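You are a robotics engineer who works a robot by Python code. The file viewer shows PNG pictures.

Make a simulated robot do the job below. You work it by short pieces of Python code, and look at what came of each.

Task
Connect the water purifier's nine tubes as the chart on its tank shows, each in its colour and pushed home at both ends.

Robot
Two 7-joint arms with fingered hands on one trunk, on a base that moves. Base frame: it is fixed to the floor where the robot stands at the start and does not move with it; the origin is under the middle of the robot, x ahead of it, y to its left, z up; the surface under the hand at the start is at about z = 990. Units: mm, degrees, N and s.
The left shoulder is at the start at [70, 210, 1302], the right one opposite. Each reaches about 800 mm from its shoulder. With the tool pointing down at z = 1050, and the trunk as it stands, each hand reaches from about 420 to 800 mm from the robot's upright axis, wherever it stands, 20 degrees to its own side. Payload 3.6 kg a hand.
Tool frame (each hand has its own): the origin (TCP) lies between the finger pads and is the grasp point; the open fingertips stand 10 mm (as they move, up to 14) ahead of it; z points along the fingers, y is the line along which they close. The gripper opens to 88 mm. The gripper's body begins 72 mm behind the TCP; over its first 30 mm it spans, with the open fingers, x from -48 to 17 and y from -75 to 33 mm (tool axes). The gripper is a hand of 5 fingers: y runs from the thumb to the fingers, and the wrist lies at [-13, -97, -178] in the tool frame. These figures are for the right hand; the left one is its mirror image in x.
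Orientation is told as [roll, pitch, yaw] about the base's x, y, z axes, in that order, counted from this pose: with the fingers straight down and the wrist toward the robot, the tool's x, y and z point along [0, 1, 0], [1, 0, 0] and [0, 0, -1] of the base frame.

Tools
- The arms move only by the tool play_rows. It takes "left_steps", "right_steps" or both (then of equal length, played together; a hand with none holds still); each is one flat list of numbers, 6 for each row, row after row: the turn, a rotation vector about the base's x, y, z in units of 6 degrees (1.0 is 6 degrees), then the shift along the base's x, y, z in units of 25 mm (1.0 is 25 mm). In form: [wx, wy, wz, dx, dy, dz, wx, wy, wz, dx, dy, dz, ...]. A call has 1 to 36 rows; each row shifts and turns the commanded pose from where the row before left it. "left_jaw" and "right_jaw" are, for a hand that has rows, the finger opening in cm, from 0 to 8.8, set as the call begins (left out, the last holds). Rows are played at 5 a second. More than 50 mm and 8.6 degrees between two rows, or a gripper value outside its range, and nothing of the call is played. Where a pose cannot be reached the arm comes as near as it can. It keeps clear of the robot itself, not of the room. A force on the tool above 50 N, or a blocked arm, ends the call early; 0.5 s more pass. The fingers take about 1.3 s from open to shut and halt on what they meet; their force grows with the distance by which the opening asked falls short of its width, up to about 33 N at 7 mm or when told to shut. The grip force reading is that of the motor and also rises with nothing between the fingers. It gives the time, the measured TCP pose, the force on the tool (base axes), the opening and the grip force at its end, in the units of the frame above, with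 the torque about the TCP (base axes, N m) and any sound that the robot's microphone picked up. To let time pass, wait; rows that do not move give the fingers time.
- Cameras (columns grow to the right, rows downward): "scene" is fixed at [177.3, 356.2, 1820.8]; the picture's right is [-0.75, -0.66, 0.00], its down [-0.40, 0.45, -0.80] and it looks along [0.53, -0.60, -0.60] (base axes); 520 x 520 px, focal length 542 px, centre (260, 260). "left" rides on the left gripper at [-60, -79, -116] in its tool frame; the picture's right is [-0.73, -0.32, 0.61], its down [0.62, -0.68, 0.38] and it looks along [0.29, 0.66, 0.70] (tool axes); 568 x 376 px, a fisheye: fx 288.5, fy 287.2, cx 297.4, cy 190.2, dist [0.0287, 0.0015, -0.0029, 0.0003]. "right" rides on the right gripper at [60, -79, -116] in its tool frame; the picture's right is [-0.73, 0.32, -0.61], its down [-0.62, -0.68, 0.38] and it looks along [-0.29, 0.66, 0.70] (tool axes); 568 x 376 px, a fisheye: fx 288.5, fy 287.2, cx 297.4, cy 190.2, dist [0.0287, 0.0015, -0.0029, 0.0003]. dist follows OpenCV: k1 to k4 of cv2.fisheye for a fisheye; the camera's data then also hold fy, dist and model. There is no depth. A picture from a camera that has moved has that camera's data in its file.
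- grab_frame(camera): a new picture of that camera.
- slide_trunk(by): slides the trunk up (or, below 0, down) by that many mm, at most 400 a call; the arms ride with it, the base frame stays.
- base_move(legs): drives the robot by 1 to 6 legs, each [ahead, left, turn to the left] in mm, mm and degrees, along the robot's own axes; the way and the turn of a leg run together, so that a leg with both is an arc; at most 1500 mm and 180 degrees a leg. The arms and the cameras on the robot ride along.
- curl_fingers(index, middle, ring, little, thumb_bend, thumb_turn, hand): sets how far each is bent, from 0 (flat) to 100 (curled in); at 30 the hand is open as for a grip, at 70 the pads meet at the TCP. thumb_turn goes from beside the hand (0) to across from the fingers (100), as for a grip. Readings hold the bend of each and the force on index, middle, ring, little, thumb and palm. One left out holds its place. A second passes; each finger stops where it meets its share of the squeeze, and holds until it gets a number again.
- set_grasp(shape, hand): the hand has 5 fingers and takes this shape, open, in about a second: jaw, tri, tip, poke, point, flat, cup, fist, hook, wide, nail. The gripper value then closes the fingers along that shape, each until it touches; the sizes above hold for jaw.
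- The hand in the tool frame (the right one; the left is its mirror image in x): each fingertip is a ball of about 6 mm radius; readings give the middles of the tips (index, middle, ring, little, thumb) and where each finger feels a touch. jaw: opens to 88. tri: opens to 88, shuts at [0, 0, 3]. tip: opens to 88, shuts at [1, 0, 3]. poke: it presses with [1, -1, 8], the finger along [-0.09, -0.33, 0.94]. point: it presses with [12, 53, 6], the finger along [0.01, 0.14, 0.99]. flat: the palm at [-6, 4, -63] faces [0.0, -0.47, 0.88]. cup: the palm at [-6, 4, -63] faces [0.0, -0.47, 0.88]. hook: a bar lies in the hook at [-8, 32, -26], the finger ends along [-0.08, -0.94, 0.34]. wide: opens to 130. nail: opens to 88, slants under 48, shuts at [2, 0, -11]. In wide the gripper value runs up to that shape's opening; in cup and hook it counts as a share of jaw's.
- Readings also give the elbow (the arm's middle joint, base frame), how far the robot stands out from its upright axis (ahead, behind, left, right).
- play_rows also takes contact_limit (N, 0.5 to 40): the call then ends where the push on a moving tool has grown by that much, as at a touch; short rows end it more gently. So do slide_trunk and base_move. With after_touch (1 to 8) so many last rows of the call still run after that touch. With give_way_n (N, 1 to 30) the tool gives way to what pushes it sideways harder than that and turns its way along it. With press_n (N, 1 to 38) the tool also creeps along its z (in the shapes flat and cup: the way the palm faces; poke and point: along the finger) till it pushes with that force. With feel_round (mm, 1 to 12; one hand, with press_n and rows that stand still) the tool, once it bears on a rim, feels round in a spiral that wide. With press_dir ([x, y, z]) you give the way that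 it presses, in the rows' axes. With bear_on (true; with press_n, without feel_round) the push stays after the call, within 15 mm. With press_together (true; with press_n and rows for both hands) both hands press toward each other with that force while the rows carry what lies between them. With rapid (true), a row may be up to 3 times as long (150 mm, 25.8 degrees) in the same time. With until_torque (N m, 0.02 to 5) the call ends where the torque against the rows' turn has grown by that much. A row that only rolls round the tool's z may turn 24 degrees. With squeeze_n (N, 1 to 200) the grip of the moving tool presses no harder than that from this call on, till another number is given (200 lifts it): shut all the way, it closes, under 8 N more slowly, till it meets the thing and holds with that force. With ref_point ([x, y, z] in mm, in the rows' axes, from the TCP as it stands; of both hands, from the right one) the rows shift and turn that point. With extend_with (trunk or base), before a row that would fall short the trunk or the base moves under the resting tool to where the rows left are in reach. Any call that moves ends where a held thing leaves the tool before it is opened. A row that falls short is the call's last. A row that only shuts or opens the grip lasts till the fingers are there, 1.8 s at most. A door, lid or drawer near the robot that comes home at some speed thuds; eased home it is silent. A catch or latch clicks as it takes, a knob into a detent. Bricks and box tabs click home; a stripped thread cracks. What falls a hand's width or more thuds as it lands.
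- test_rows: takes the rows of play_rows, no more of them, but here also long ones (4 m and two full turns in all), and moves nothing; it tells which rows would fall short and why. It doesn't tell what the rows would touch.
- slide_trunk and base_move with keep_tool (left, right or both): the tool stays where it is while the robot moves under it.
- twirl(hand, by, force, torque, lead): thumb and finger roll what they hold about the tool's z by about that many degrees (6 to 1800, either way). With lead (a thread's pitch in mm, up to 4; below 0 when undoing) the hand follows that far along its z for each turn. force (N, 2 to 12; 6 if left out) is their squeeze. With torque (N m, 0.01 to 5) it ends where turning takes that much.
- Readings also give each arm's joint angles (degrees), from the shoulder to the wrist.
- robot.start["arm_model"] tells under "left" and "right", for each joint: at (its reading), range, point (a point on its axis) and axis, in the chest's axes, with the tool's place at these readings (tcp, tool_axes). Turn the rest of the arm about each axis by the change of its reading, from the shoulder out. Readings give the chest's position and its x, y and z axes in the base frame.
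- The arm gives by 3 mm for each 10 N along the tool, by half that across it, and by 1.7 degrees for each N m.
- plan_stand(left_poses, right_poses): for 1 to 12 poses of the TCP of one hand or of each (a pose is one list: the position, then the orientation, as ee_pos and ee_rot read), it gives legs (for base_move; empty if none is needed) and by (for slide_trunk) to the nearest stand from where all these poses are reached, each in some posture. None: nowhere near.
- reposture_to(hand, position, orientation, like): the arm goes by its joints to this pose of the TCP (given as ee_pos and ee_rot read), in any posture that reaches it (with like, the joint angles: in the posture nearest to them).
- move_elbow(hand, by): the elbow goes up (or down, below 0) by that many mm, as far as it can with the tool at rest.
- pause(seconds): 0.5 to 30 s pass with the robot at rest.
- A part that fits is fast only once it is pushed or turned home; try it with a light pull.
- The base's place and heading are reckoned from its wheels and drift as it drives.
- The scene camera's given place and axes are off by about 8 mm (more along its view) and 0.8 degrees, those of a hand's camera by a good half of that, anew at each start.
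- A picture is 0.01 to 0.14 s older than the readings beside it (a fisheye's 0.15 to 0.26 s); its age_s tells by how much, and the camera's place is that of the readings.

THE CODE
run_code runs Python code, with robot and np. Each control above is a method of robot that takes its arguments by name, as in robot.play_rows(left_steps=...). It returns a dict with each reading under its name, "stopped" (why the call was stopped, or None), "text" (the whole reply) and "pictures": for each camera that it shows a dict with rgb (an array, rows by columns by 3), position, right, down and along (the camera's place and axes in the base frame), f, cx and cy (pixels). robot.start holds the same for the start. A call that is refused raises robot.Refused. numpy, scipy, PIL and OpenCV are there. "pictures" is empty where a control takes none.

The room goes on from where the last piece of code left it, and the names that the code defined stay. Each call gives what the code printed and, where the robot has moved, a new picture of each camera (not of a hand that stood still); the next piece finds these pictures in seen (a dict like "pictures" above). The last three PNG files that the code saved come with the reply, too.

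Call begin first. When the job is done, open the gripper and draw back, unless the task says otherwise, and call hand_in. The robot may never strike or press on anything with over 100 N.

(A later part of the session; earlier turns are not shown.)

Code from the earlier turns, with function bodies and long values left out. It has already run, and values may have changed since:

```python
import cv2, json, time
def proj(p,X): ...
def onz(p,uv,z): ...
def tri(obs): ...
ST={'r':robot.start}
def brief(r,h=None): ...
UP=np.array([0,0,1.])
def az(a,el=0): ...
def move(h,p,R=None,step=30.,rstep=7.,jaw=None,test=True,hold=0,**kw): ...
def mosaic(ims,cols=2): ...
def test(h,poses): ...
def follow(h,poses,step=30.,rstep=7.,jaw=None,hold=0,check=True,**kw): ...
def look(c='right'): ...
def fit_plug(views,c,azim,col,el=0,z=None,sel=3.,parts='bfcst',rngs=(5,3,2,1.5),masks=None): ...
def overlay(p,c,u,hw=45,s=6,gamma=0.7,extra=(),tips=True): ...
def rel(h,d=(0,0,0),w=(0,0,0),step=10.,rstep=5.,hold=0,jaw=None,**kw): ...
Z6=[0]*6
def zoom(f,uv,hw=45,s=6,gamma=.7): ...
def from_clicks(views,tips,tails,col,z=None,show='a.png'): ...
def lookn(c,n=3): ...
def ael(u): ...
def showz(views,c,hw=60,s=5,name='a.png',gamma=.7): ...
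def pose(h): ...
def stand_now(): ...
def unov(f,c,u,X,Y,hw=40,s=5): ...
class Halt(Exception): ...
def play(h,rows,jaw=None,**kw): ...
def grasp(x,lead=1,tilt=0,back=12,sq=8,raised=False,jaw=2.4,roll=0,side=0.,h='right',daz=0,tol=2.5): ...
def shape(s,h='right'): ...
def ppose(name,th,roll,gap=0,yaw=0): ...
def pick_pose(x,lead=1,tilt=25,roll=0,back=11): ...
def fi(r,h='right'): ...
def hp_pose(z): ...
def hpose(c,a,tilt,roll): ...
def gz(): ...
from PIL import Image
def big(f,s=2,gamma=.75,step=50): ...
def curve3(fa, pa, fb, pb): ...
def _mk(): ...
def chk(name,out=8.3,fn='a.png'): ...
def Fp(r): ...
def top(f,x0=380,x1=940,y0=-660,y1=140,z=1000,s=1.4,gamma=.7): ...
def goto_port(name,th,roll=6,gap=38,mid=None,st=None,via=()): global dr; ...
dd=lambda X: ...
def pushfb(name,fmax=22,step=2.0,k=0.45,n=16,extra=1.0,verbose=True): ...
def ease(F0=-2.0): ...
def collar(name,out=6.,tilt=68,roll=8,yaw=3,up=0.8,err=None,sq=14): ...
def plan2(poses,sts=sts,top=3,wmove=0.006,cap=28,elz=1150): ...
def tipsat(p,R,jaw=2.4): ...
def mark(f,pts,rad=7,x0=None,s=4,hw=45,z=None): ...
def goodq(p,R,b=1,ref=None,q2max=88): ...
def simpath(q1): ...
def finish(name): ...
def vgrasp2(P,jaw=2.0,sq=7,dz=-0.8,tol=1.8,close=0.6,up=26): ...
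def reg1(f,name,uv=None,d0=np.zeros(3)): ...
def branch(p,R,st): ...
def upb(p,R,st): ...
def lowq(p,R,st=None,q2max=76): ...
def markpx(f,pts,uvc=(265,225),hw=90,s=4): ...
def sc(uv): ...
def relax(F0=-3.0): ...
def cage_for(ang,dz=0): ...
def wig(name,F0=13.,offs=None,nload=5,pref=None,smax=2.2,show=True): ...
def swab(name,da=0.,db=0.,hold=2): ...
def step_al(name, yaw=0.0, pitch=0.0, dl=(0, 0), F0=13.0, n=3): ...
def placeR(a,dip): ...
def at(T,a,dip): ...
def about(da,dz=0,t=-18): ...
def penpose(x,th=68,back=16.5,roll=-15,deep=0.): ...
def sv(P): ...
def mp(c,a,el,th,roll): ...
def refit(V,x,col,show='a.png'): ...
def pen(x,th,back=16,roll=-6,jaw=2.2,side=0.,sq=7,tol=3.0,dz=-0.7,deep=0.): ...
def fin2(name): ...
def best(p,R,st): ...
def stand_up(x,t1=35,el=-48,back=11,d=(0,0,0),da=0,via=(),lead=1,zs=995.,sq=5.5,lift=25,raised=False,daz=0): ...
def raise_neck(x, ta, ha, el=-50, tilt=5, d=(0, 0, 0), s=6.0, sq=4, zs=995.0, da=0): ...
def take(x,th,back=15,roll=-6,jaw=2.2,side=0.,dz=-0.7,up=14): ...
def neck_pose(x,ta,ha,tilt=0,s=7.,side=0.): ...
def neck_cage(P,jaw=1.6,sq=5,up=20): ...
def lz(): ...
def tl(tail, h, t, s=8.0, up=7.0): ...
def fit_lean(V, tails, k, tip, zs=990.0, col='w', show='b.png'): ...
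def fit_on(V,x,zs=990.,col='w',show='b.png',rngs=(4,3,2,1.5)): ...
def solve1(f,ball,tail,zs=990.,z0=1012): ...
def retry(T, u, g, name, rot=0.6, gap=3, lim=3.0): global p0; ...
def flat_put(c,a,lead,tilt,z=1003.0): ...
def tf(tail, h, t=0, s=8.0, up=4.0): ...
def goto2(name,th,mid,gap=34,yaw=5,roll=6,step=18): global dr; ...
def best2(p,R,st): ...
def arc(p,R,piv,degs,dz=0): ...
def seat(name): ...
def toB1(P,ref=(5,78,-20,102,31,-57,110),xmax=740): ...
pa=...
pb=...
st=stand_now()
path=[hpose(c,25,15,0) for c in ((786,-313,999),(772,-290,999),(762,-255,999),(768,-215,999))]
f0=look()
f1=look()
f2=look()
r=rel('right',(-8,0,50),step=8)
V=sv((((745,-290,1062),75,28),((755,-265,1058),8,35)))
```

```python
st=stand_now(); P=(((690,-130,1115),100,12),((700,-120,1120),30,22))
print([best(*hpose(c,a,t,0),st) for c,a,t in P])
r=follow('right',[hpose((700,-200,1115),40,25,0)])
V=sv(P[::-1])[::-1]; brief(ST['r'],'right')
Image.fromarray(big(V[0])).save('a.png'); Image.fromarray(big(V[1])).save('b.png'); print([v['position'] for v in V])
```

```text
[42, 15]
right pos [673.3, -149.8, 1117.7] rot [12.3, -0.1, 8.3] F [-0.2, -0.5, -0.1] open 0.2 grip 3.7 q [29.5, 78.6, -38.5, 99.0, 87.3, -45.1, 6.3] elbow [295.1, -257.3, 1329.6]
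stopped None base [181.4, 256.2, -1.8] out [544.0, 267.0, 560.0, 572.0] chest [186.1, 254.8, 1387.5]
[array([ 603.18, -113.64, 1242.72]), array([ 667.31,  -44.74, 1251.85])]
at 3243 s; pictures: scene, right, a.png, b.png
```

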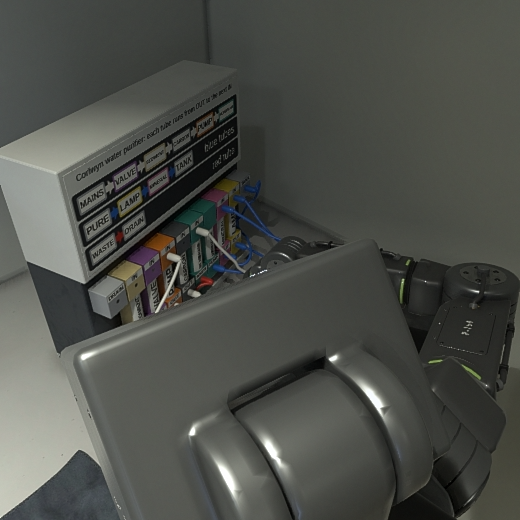

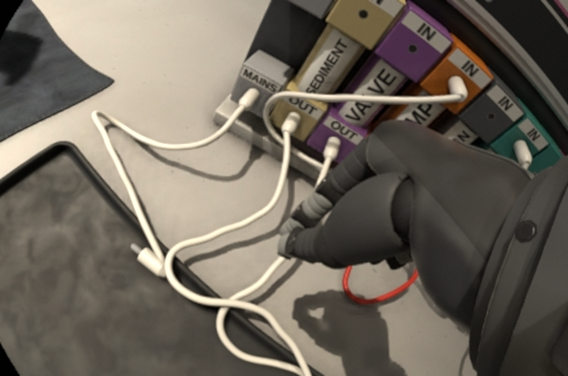

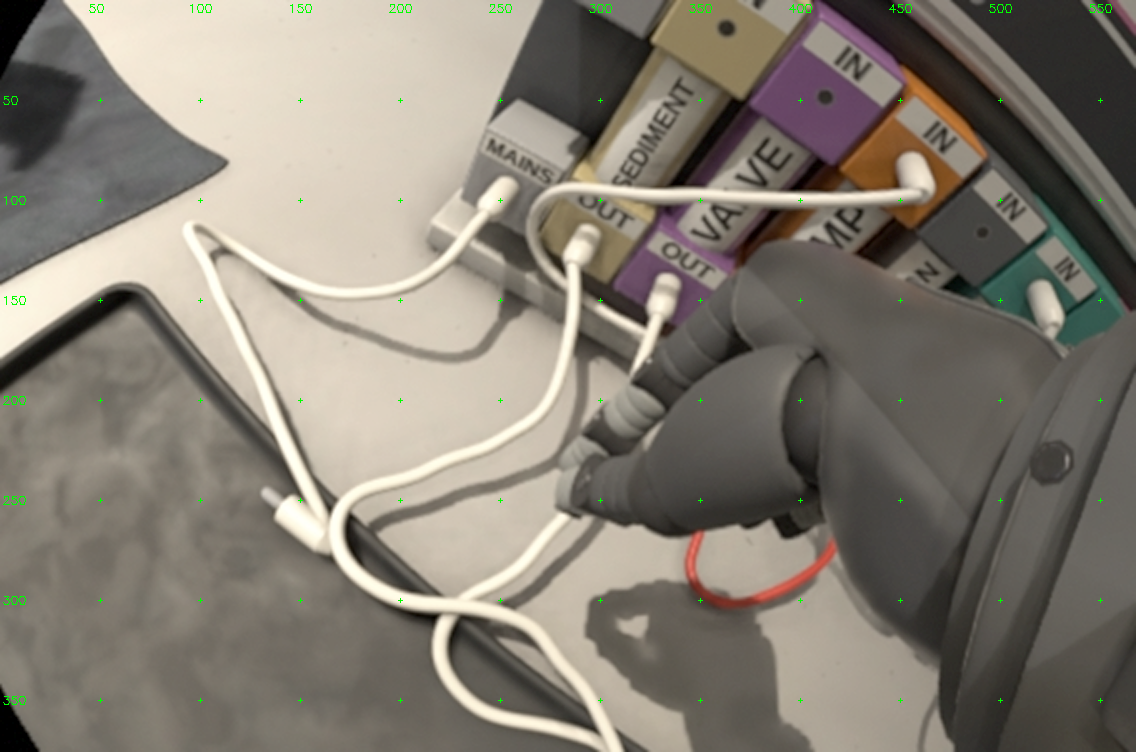

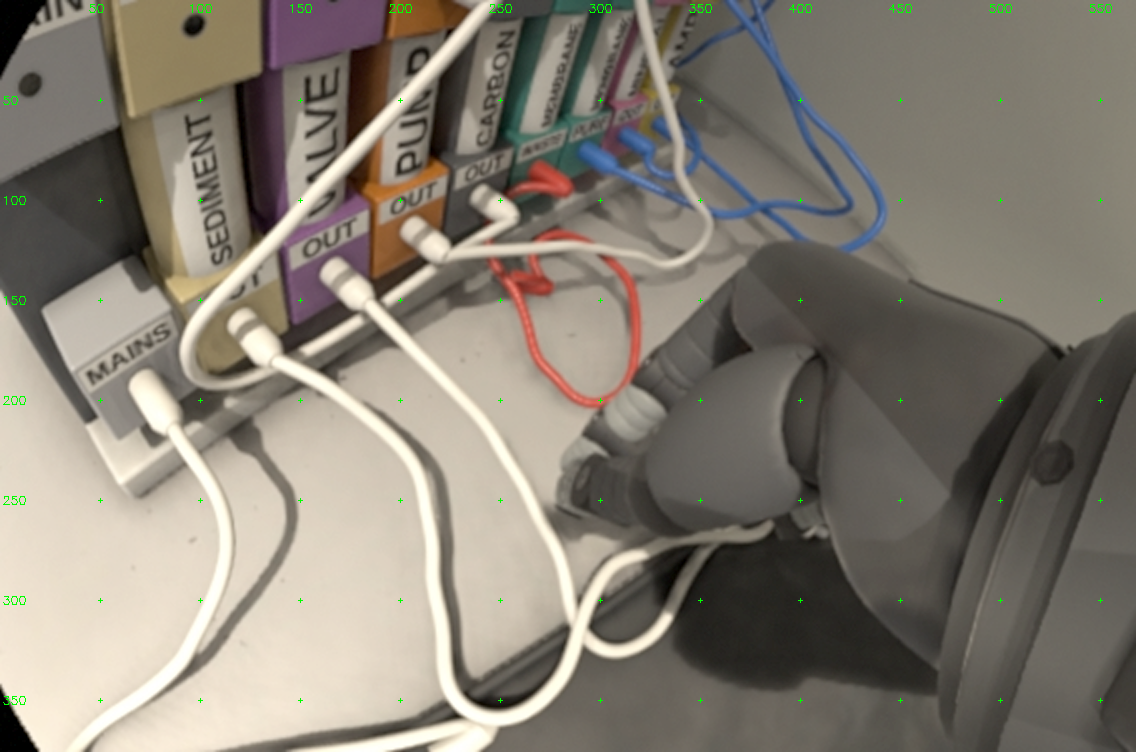

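```python
print('W1'); C1=curve3(V[0],[(242,108),(228,127),(210,141),(185,146),(160,145),(140,138),(120,126)],V[1],[(85,213),(98,230),(110,255),(113,275),(108,300),(100,322),(88,338),(65,353),(45,366),(36,376)])
print('W2'); C2=curve3(V[0],[(288,133),(286,160),(280,190),(268,210),(245,223),(215,234),(185,243),(170,256),(171,275),(185,293),(210,302),(240,304),(265,314),(285,340),(302,368)],V[1],[(136,180),(160,192),(185,210),(203,227),(213,250),(216,280),(219,310),(223,340),(232,354),(250,359),(270,351),(284,332),(292,305),(303,285),(320,277),(345,271),(370,268),(385,263)])
print('W3'); C3=curve3(V[0],[(328,160),(318,185),(280,260),(262,280),(240,294),(224,307),(219,325),(228,348),(250,360),(280,366)],V[1],[(182,151),(205,174),(235,203),(255,230),(270,260),(281,285),(286,308),(296,321),(308,325),(325,318),(335,303),(343,285),(355,272)])
```

```text
W1
(242, 108) [ 87. 215.] [ 812.  -24. 1054.] [ 0. -0.]
(228, 127) [104. 242.] [ 789.  -28. 1044.] [ 0. -0.]
(210, 141) [112. 270.] [ 770.  -24. 1033.] [ 0. -0.]
(185, 146) [108. 301.] [ 753.   -9. 1025.] [ 0.1 -0. ]
(160, 145) [ 95. 329.] [ 741.   13. 1015.] [0. 0.]
(140, 138) [ 73. 348.] [740.  43. 999.] [0. 0.]
(120, 126) [ 46. 366.] [741.  80. 985.] [0.1 0. ]
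W2
(288, 133) [136. 180.] [ 827.  -74. 1052.] [-0.9  0.2]
(286, 160) [166. 196.] [ 805.  -92. 1043.] [ 0. -0.]
(280, 190) [193. 218.] [ 782. -106. 1029.] [ 0.1 -0. ]
(268, 210) [208. 239.] [ 761. -110. 1019.] [ 0.2 -0. ]
(245, 223) [215. 268.] [ 737. -101. 1015.] [ 0.2 -0. ]
(215, 234) [218. 302.] [ 711.  -87. 1012.] [ 0.2 -0. ]
(185, 243) [222. 336.] [ 686.  -74. 1013.] [ 0. -0.]
(170, 256) [234. 355.] [ 668.  -73. 1013.] [ 0. -0.]
(171, 275) [241. 356.] [664. -80. 984.] [ 0. -0.]
(185, 293) [271. 349.] [ 654. -101. 1008.] [-0.2  0. ]
(210, 302) [285. 329.] [ 661. -121. 1010.] [-0.2  0. ]
(240, 304) [293. 302.] [ 675. -141. 1013.] [-0.1  0. ]
(265, 314) [306. 284.] [ 681. -163. 1010.] [-0.2  0. ]
(285, 340) [329. 275.] [ 675. -192. 1004.] [-0.1  0. ]
(302, 368) [353. 270.] [ 663. -220. 1001.] [-0.  0.]
W3
(328, 160) [184. 153.] [ 835. -124. 1052.] [ 0. -0.]
(318, 185) [211. 179.] [ 796. -131. 1053.] [ 0. -0.]
(280, 260) [265. 251.] [ 725. -145. 1024.] [ 0.1 -0. ]
(262, 280) [276. 274.] [ 703. -144. 1014.] [ 0. -0.]
(240, 294) [284. 299.] [ 682. -136. 1012.] [ 0.2 -0. ]
(224, 307) [293. 317.] [ 664. -132. 1013.] [ 0. -0.]
(219, 325) [308. 325.] [ 651. -138. 1012.] [ 0.8 -0.1]
(228, 348) [312. 323.] [ 647. -161.  966.] [-0.1  0. ]
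(250, 360) [331. 309.] [ 647. -181.  982.] [-0.2  0. ]
(280, 366) [342. 286.] [ 657. -207.  984.] [-0.2  0. ]
at 3243 s; pictures: none, as the robot has not moved
```

```python
st=stand_now(); zc=st[3]
for sy in (180,258,330,400):
    s_=[185,sy,0,zc]
    print(sy,'put',[[best(*hpose((760,30,1030),h,t,0),s_) for h in (185,200,215)] for t in (-20,-5)],'V',[best(*mp((758,32,1010),a,-45,57,-6),s_) for a in (20,35,50,65)],'U4',best(*ppose('U4',60,6,5,5),s_))
r=follow('right',[hpose((640,-230,1100),60,15,0)])
V=sv((((610,-300,1062),85,10),((625,-300,1062),15,18))); brief(ST['r'],'right')
showz(V,np.array([640,-275,1003.]),hw=55,s=5)
```

```text
180 put [[42, 31, 18], [29, 17, 5]] V [4, 10, 16, 24] U4 18
258 put [[37, 24, 12], [23, 11, -3]] V [10, 14, 21, 31] U4 28
330 put [[30, 16, 2], [14, 0, -50]] V [12, 19, 28, 39] U4 40
400 put [[20, 5, -50], [-1, -50, -50]] V [15, 25, 35, 46] U4 48
right pos [601.5, -317.3, 1065.7] rot [18.1, 0.0, -76.7] F [0.5, 0.4, -0.3] open 0.2 grip 3.4 q [22.8, 91.1, -52.8, 103.6, 35.2, -53.8, 123.1] elbow [259.8, -265.7, 1374.4]
stopped None base [181.4, 256.2, -1.8] out [457.0, 267.0, 559.0, 603.0] chest [185.7, 254.5, 1387.5]
at 3252 s; pictures: scene, right, a.png
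```

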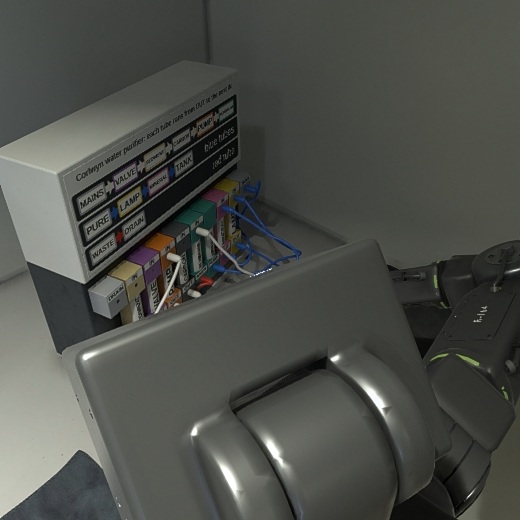

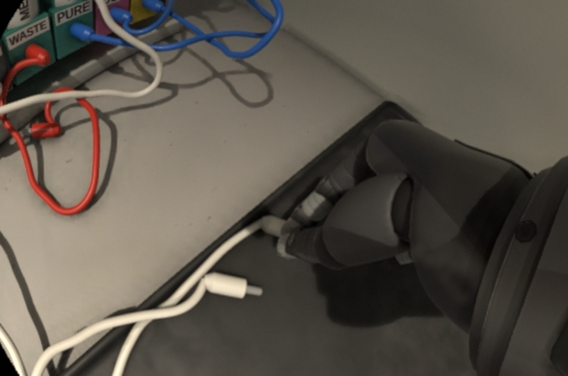

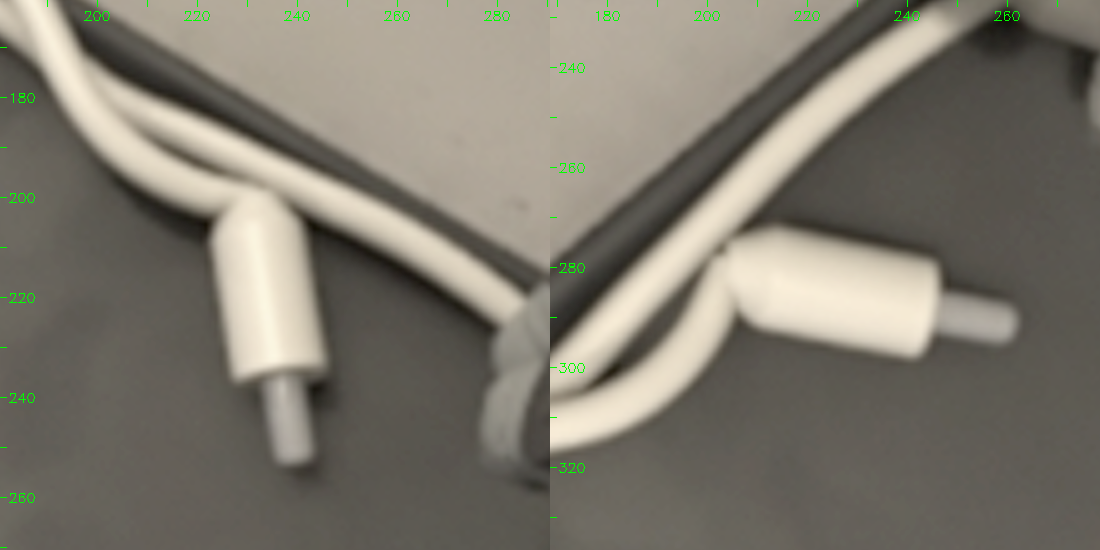

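```python
x=from_clicks([V[0]],[(239,253)],[(232,200)],'w',z=1002); x=refit(V,x,'w')
p1,R1=pick_pose(x,-1,4,0,12)
path=[(p1+UP*45+[-4,0,0],R1),hpose((660,-215,1115),70,-4,0),hpose((700,-130,1172),120,-12,0),hpose((720,-50,1168),160,-18,0),hpose((742,10,1105),188,-20,0),hpose((756,30,1055),198,-20,0)]
st=stand_now(); print([best(p,R,st) for p,R in [(p1,R1)]+path]); print(test('right',[(p1+UP*25,R1),(p1,R1)]+path))
```

```text
len 42.4 plug [ 627.9 -279.8 1002.  -148.3   -0. ] [47] 0.3
refit [ 628.4 -281.3  999.1 -144.8  -10.1] [47, 46] 0.42
[32, 27, 34, 34, 35, 31, 25]
True
at 3254 s; pictures: scene, a.png
```

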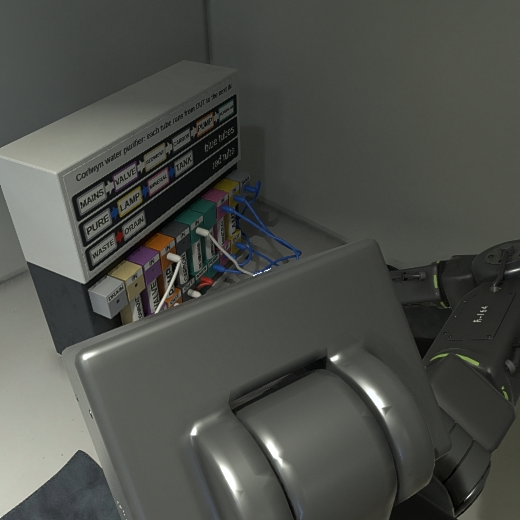

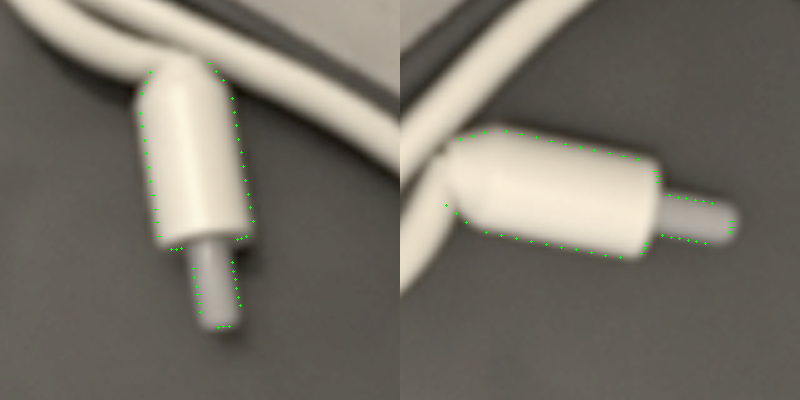

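```python
x=np.array([628.0,-280.3,1002,-147,0.])
r=play('right',[Z6]*4,jaw=2.1,squeeze_n=200)
try:
    r=grasp(x,lead=-1,tilt=3,back=11,sq=6,jaw=2.1,daz=-6); f0=look(); t0=r['time']
    p,R=pose('right'); path[0]=(p+UP*45+[-4,0,0],R)
    r=follow('right',path[:1],step=15); fi(r); f1=look()
    if r['right_opening']>5 and r['right_finger forces'][4]>3:
        r=follow('right',path[1:],step=28,rstep=8.4,hold=2); fi(r); brief(r,'right'); print('held',r['time']-t0)
    f=look(); Image.fromarray(big(f)).save('a.png'); Image.fromarray(mosaic([zoom(f_,(280,235),50,4,.7) for f_ in (f0,f1,f)],3)).save('b.png')
    Image.fromarray(cv2.resize(lookn('left',2)['rgb'][200:340,320:460],None,fx=6,fy=6,interpolation=cv2.INTER_CUBIC)).save('c.png')
except Halt as e: print('HALT',e)
```

```text
touch z 1005.1 want 1005.0 None
pos [616.7, -292.0, 1004.6] rot [2.7, -0.1, -65.0] F [-0.34, 0.57, 2.4] M [0.02, 0.02, 0.02] open 8.0 grip 6.2 ff [6.9, 0.0, 0.1, 0.1, 8.5, 0.1] tips [[1.0, 8.7, 2.9], [-6.5, -1.0, -48.7], [0.5, -12.2, 2.5]] stop None [('right_touch', [[0.6, 6.0, 4.2], None, None, None, [1.0, -10.0, 4.9]])]
t 3265.6 open 7.9 ff [6.4, 0.1, 6.4] tips [[1.0, 8.7, 2.9], [-6.5, -1.0, -48.7], [0.2, -12.2, 2.7]] F [-0.1, -0.6, -0.5] touch [[1.8, 6.0, 3.1], [0.7, -8.2, 2.7]] 
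t 3271.0 open 7.9 ff [6.4, 0.1, 6.3] tips [[1.0, 8.7, 2.9], [-6.5, -1.0, -48.7], [0.2, -12.2, 2.7]] F [0.7, -0.14, -0.93] touch [[1.5, 5.5, 2.7], [1.2, -7.9, 3.0]] 
right pos [744.2, 8.9, 1057.3] rot [-20.0, 0.1, 106.1] F [0.5, -0.4, -0.4] open 7.9 grip 6.1 q [50.7, 43.9, -52.4, 72.1, 100.3, -72.1, -101.9] elbow [434.9, -161.7, 1248.5]
stopped None base [181.4, 256.2, -1.8] out [599.0, 267.0, 560.0, 481.0] chest [187.3, 254.4, 1385.8]
held 6.800000000000182
at 3271 s; pictures: scene, right, a.png, b.png, c.png
```

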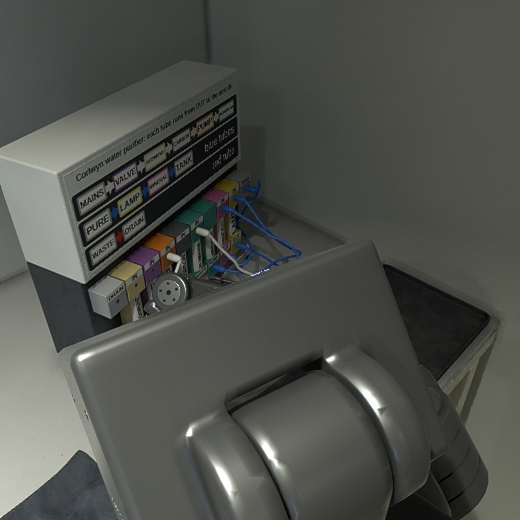

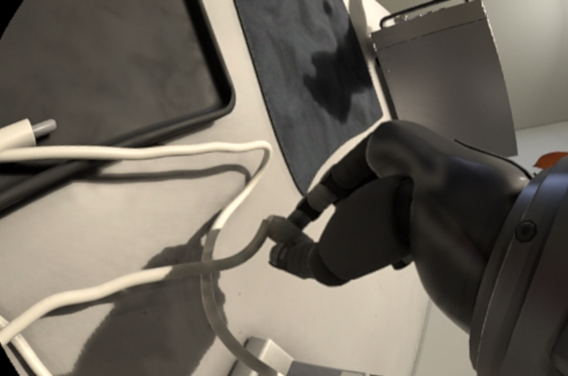

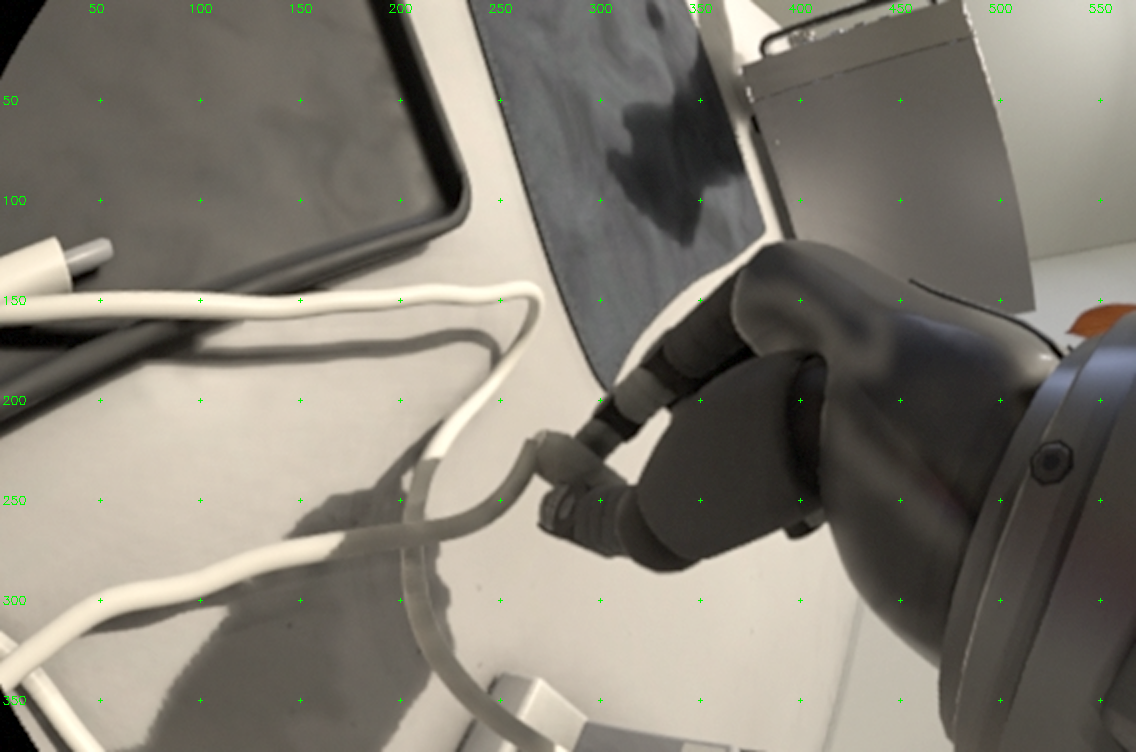

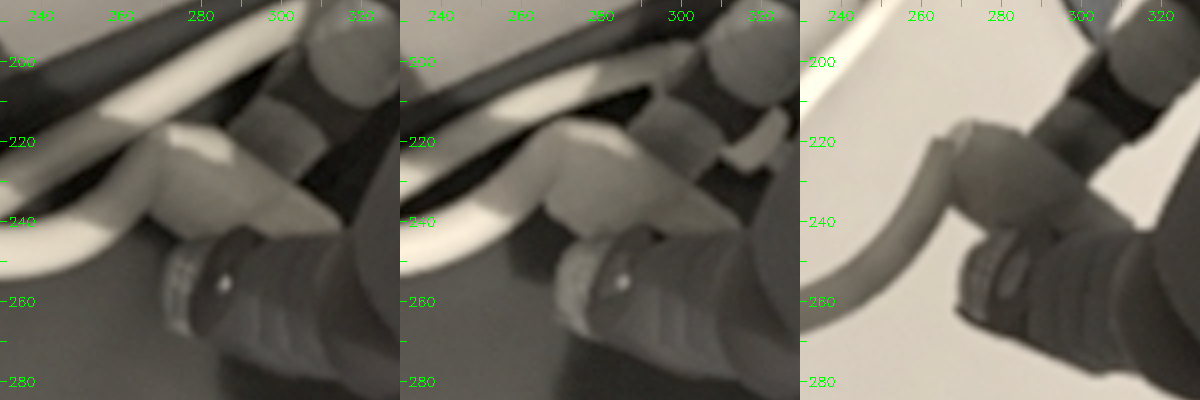

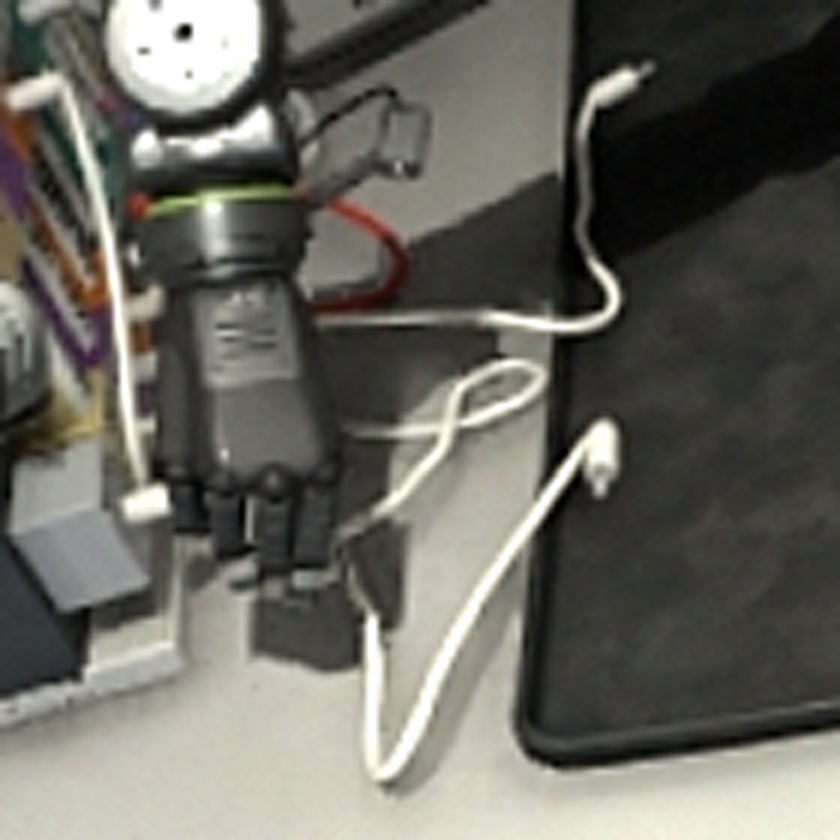

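```python
r=follow('right',[hpose((782,27,1052),198,-20,0)],step=10); r=move('right',*hpose((783,27,1040),198,-16,0),step=4,contact_limit=2.0); fi(r); f0=look()
r=play('right',[Z6]*6,jaw=2.6,squeeze_n=200); f1=look()
r=rel('right',(-6,4,45),step=7,hold=2); f2=look()
Image.fromarray(mosaic([big(f,1,.6,1000) for f in (f0,f1,f2)],2)).save('a.png')
Image.fromarray(cv2.resize(lookn('left',2)['rgb'][200:340,320:460],None,fx=6,fy=6,interpolation=cv2.INTER_CUBIC)).save('c.png')
```

```text
t 3273.1 open 7.9 ff [6.5, 0.0, 6.4] tips [[1.1, 10.2, 2.7], [-6.5, -1.0, -48.7], [0.2, -12.2, 2.7]] F [0.7, -0.1, -0.4] touch [[0.4, 6.2, 2.8], [0.3, -7.9, 2.5]]
at 3277 s; pictures: scene, right, a.png, c.png
```

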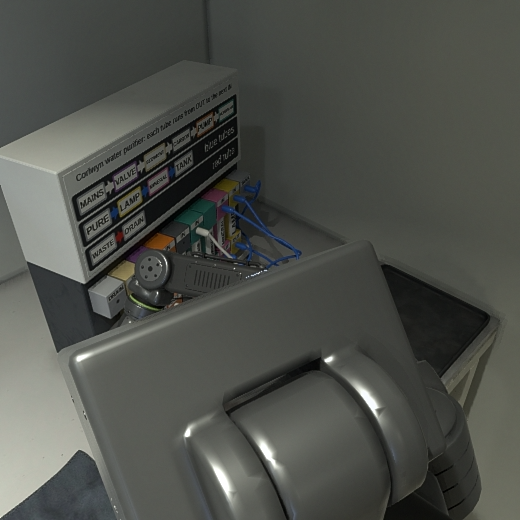

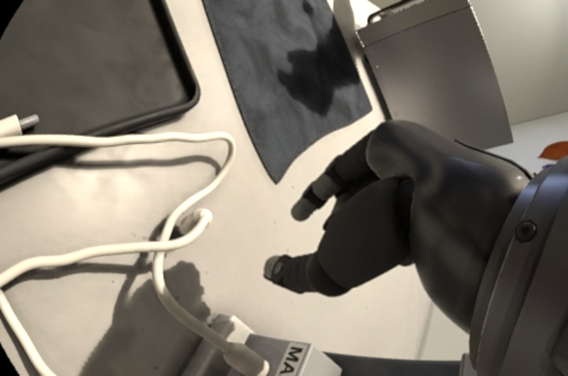

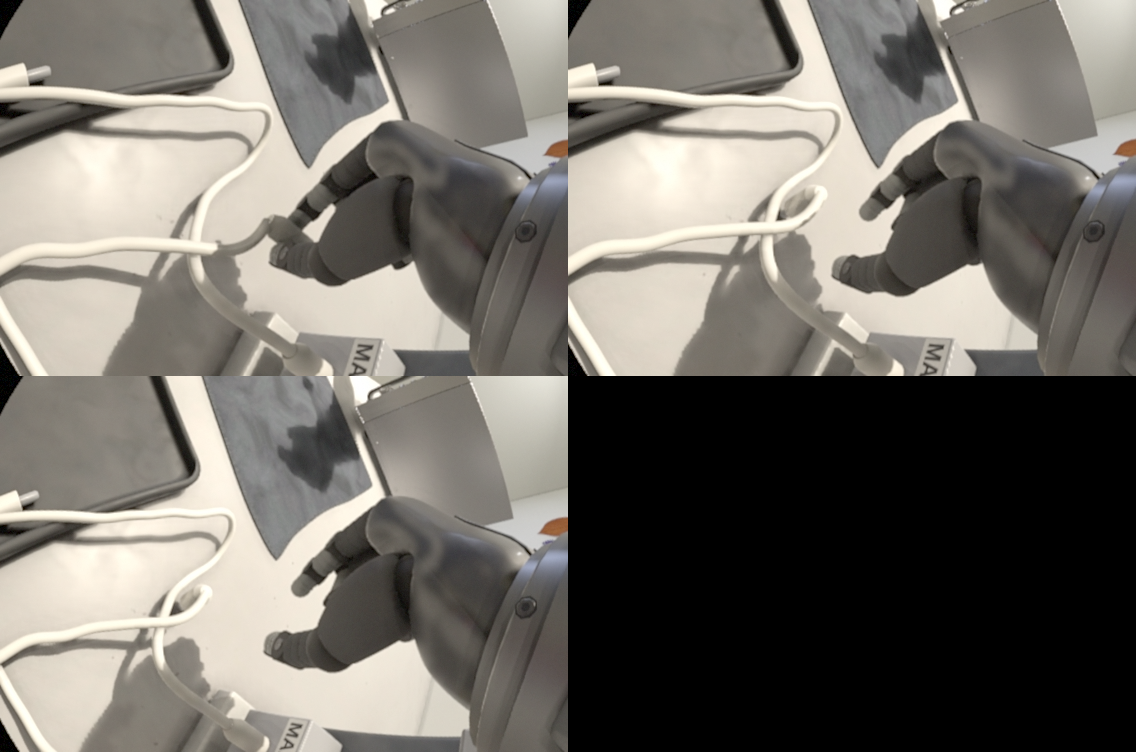

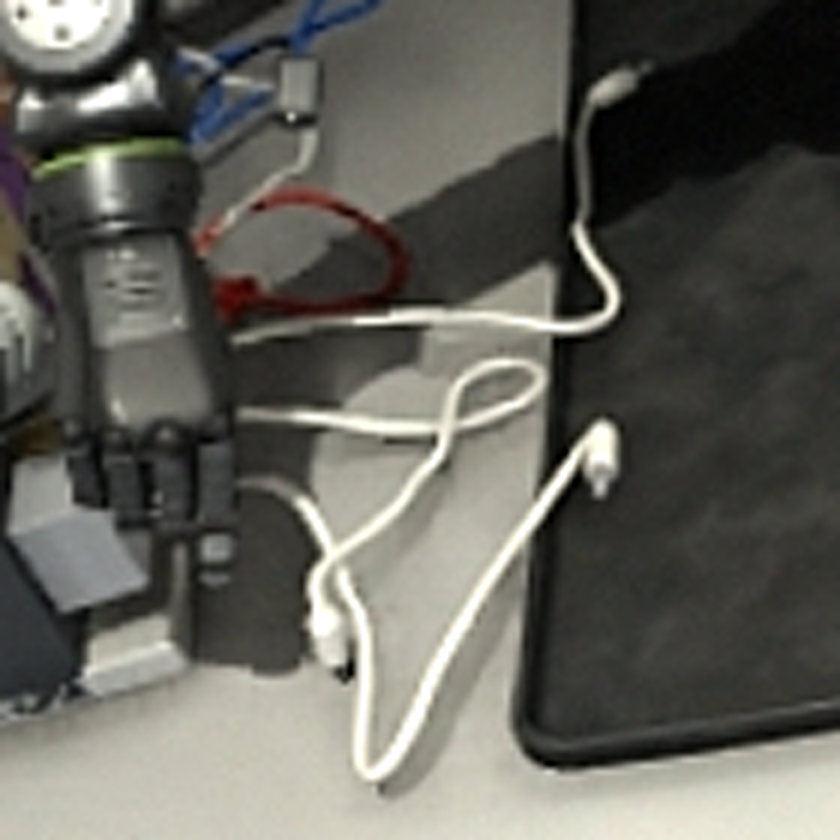

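```python
st=stand_now(); P=(((755,25,1085),125,-5),((765,5,1080),45,8))
print([best(*hpose(c,a,t,0),st) for c,a,t in P])
r=follow('right',[hpose((760,30,1095),165,-15,0)])
V=sv(P); brief(ST['r'],'right'); print([v['position'] for v in V])
showz(V,np.array([757,22,1015.]),hw=55,s=5)
```

```text
[42, 17]
right pos [751.8, -16.1, 1082.0] rot [8.3, 0.0, -47.2] F [1.0, 0.5, 0.6] open 24.9 grip 0.0 q [70.0, 48.7, -86.6, 100.3, 36.4, -81.1, 106.9] elbow [449.5, -173.7, 1312.1]
stopped None base [181.4, 256.2, -1.8] out [608.0, 267.0, 560.0, 488.0] chest [185.5, 255.4, 1385.2]
[array([ 649.36,   33.44, 1198.23]), array([ 735.61,   92.  , 1205.2 ])]
at 3284 s; pictures: scene, right, a.png
```

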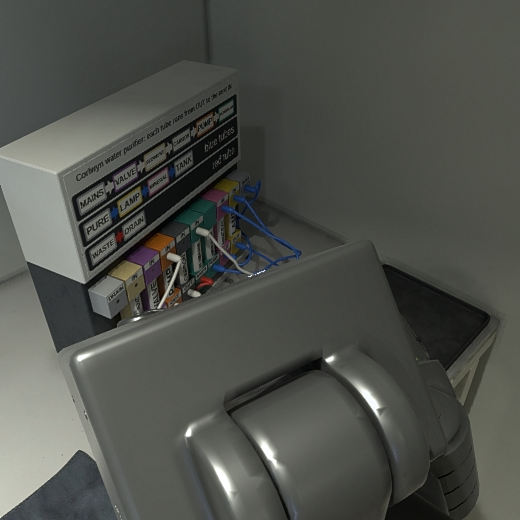

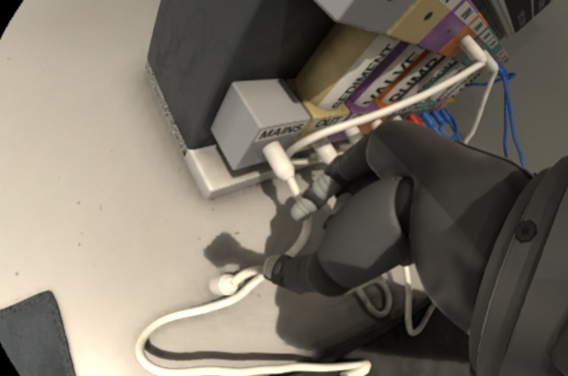

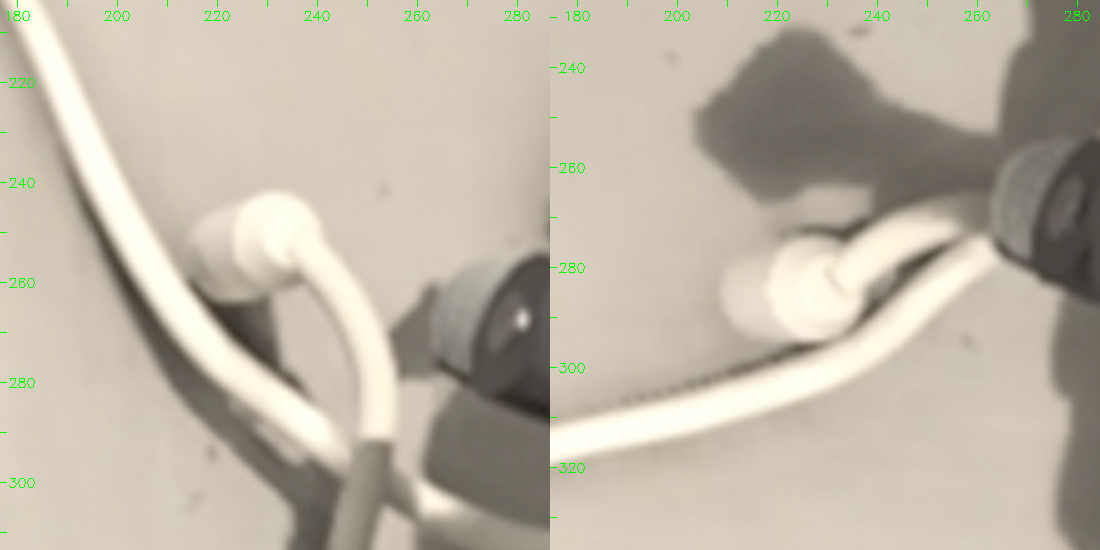

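```python
B_,e=tri([(V[0],(236.5,252.5)),(V[1],(232,282))]); F_,e2=tri([(V[0],(222.5,255.5)),(V[1],(217,286.5))]); print(B_.round(1),e,F_.round(1),e2,np.linalg.norm(F_-B_).round(1),np.round(ael((F_-B_)/np.linalg.norm(F_-B_)),1))
u=(F_-B_)/np.linalg.norm(F_-B_); a,el=ael(u)
x,n,e=fit_plug(V,B_+28*u,a,'w',el=el,sel=12.,rngs=(2.5,2,1.5)); print(x.round(1),n,e,'ball',(x[:3]+10.1*az(x[3],x[4])).round(1))
Image.fromarray(mosaic([overlay(f,x[:3],az(x[3],x[4]),hw=36,s=7) for f in V],2)).save('b.png')
print('W1'); C1=curve3(V[0],[(190,222),(202,248),(213,267),(228,282),(242,293)],V[1],[(150,322),(176,315),(200,310),(220,303),(235,297),(248,286),(262,276)])
print('W2'); C2=curve3(V[0],[(244,261),(250,273),(252,288)],V[1],[(232,282),(240,274),(250,270),(262,268),(275,268)])
```

```text
[ 755.8   25.6 1026.6] [array([0.5, 0.3]), array([-0.4,  0.4])] [759.   27.1 999.6] [array([-0.5, -0.3]), array([ 0.4, -0.5])] 27.2 [ 24.6 -82.7]
[ 756.7   27.6 1003.6   62.3  -88. ] [38, 37] 0.2879270220027621 ball [756.9  27.9 993.5]
W1
(190, 222) [178. 315.] [747.  60. 992.] [-0. -0.]
(202, 248) [209. 307.] [746.  38. 998.] [-0. -0.]
(213, 267) [230. 299.] [ 747.   21. 1001.] [-0.1 -0. ]
(228, 282) [247. 287.] [ 752.    7. 1005.] [-0. -0.]
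(242, 293) [262. 276.] [ 756.   -4. 1011.] [-0. -0.]
W2
(244, 261) [239. 275.] [ 760.   18. 1025.] [-0. -0.]
(250, 273) [251. 270.] [ 761.    9. 1024.] [-0. -0.]
(252, 288) [262. 268.] [ 761.   -3. 1019.] [-0. -0.]
at 3284 s; pictures: b.png
```

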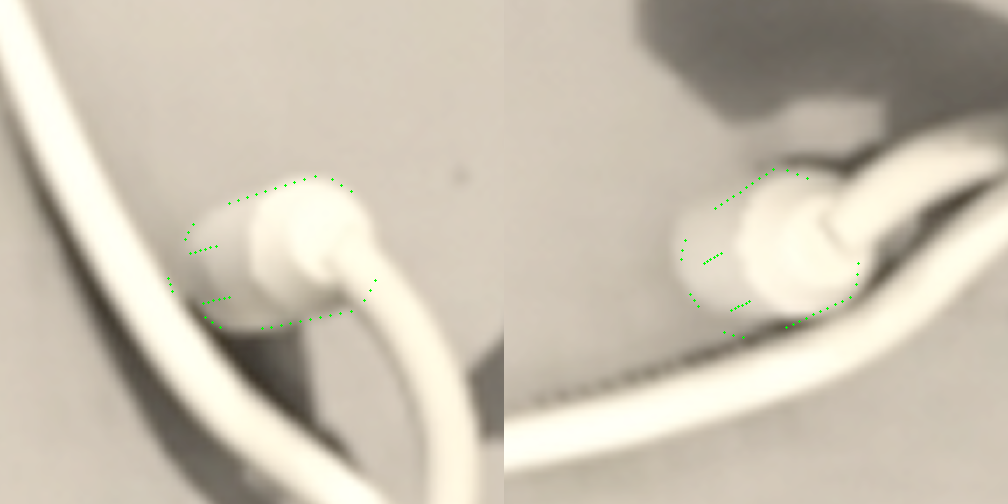

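```python
x=np.array([757.0,27.3,1003.2,108,-88.5]); st=stand_now()
P0=penpose(x,57,15.5,0)
mid=[(P0[0]+UP*45,P0[1]),mp((745,-20,1130),85,-60,57,0),mp((738,-110,1185),50,-30,58,0),mp((765,-200,1195),25,-8,59,4)]
print([best(p,R,st) for p,R in [P0]+mid+[ppose('U4',60,6,60,5),ppose('U4',60,6,5,5)]])
r=follow('right',[hpose((755,25,1085),90,-10,0)]); brief(r,'right')
print(test('right',[(P0[0]+UP*28,P0[1]),P0]+mid+[ppose('U4',60,6,60,5),ppose('U4',60,6,5,5)]))
play('right',[Z6],squeeze_n=200); shape('tri'); r=follow('right',[(P0[0]+UP*30,P0[1])],hold=3,jaw=2.4); brief(r,'right')
f=lookn('right',3); V2=V+[f]
y,n,e=fit_plug(V2,x[:3],x[3],'w',el=x[4],sel=12.,rngs=(2.5,2,1.5)); print(y.round(1),n,e)
Image.fromarray(mosaic([overlay(f,q[:3],az(q[3],q[4]),hw=45,s=6) for q in (x,y)],2)).save('a.png')
```

```text
[21, 18, 27, 31, 38, 26, 28]
right pos [741.6, 5.3, 1087.1] rot [-10.5, 0.1, -1.9] F [-0.6, 0.5, -0.4] open 24.9 grip 0.0 q [83.7, 49.8, -103.8, 103.8, 41.2, -64.0, 67.8] elbow [457.7, -177.0, 1354.8]
stopped None base [181.4, 256.2, -1.8] out [607.0, 267.0, 561.0, 497.0] chest [185.6, 255.6, 1384.9]
True
right pos [745.5, 4.7, 1052.8] rot [-31.5, 0.0, 16.5] F [0.4, 0.1, 0.0] open 22.9 grip 0.1 q [81.5, 44.0, -111.5, 102.8, 24.7, -65.7, 57.0] elbow [476.3, -157.9, 1339.1]
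stopped None base [181.4, 256.2, -1.8] out [618.0, 267.0, 561.0, 477.0] chest [185.7, 255.8, 1384.9]
[ 756.5   27.2 1003.6   38.9  -89. ] [36, 35, 30] 0.3374271547441433
at 3290 s; pictures: scene, right, a.png
```

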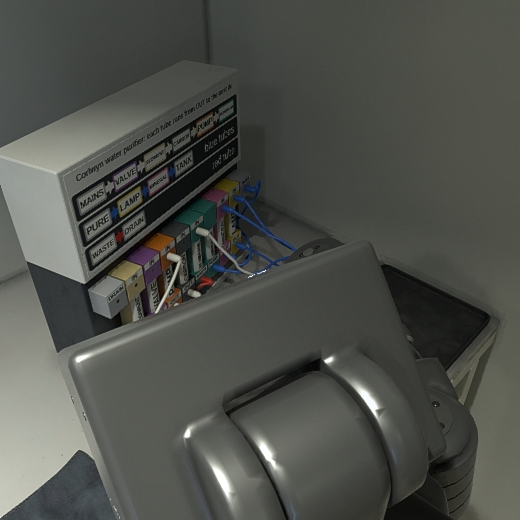

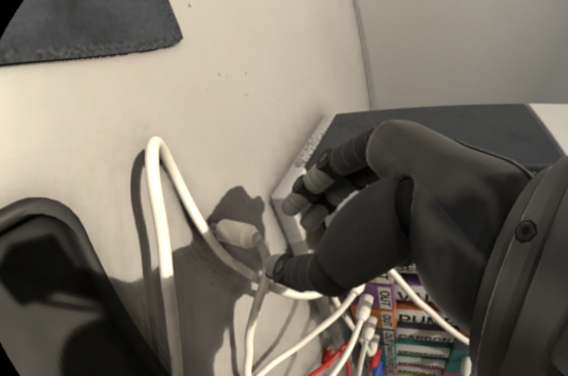

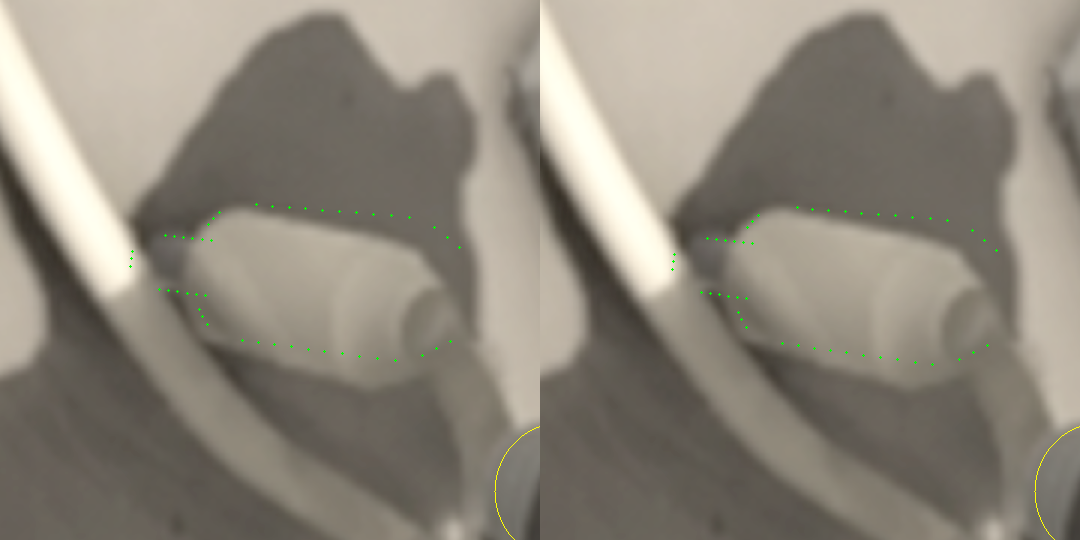

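```python
U_=lambda X,Y: unov(f,x[:3],az(x[3],x[4]),X,Y,45,6)
t3,b3=U_(428,324),U_(163,257); print(t3,b3)
B_,e=tri([(V[0],(236.5,252.5)),(V[1],(232,282)),(f,t3)]); print(B_.round(1),e)
S_=onz(f,b3,992.9); print(S_.round(1),np.linalg.norm(S_-B_).round(1),np.round(ael((S_-B_)/np.linalg.norm(S_-B_)),1))
y=solve1(f,b3,t3,z0=1030)
u=(S_-B_)/np.linalg.norm(S_-B_); a,el=ael(u)
z,n,e=fit_plug(V2,S_-10.1*u,a,'w',el=el,sel=6.,rngs=(2,1.5)); print(z.round(1),n,e,(z[:3]+10.1*az(z[3],z[4])).round(1))
Image.fromarray(mosaic([overlay(f_,q[:3],az(q[3],q[4]),hw=36,s=6) for q in (y,z) for f_ in V2],3)).save('a.png')
```

```text
(255.91666666666669, 237.58333333333334) (211.75, 226.41666666666666)
[ 755.3   25.4 1027.4] [array([0.6, 0.7]), array([0.6, 0.8]), array([-0.1, -1.6])]
[757.1  28.1 992.9] 34.6 [ 56.5 -84.6]
ball [757.1  28.1 992.9] tail [ 751.2   27.2 1030.5] res [0.] x [ 755.5   27.8 1002.9    8.3  -80.9]
[ 756.4   27.2 1003.5   72.5  -86.7] [38, 37, 37] 0.5616702539035456 [756.6  27.8 993.5]
at 3290 s; pictures: a.png
```

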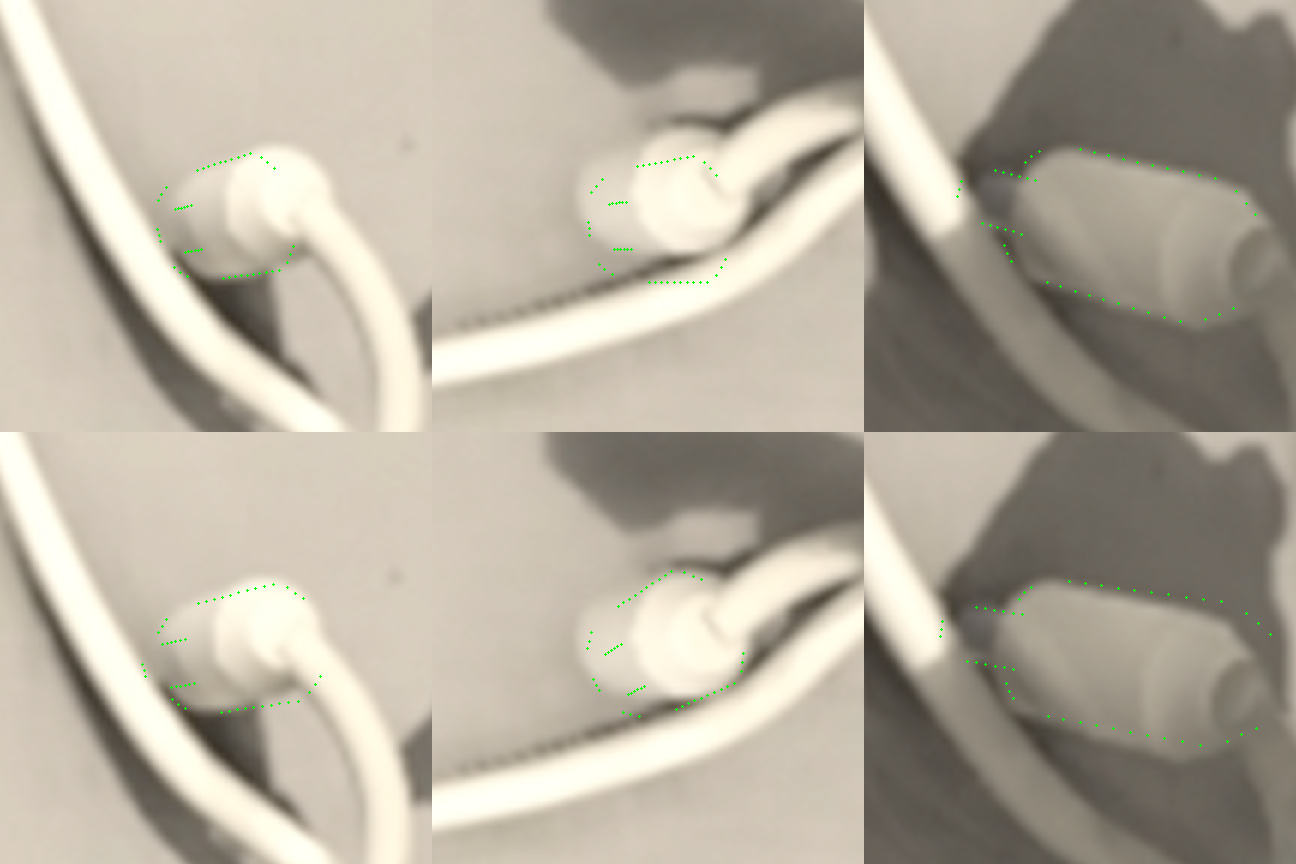

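```python
cg=np.array([754.8,26.6,1018.3]); P0=mp(cg,108,-87,57,0); p,R=P0
r=move('right',p+UP*13,R,step=5,test=False,hold=1); r=move('right',p,R,step=2,contact_limit=2.0,test=False,hold=2); print((pose('right')[0]-p).round(1)); fi(r)
f=lookn('right',3); Image.fromarray(zoom(f,(280,232),45,8,.55)).save('a.png')
T,u=None,None
c,u=(lambda c,u:(p+R@c,R@u))(*hp_pose(np.array([15.5,0.6,0.2,60,-3.5]))); pc,Rc=f['tcp']; c,u=(lambda c,u:(pc+Rc@c,Rc@u))(*hp_pose(np.array([15.5,0.6,0.2,60,-3.5])))
Image.fromarray(overlay(f,c,u,hw=45,s=8,gamma=.55)).save('b.png')
```

```text
[ 0.4 -0.1 -0. ]
t 3293.0 open 22.9 ff [0.1, 0.1, 0.0] tips [[6.6, 18.5, 4.4], [-7.9, 18.1, 3.6], [0.3, -19.0, 3.1]] F [-0.09, 0.08, -0.18] touch []
at 3293 s; pictures: scene, right, a.png, b.png
```

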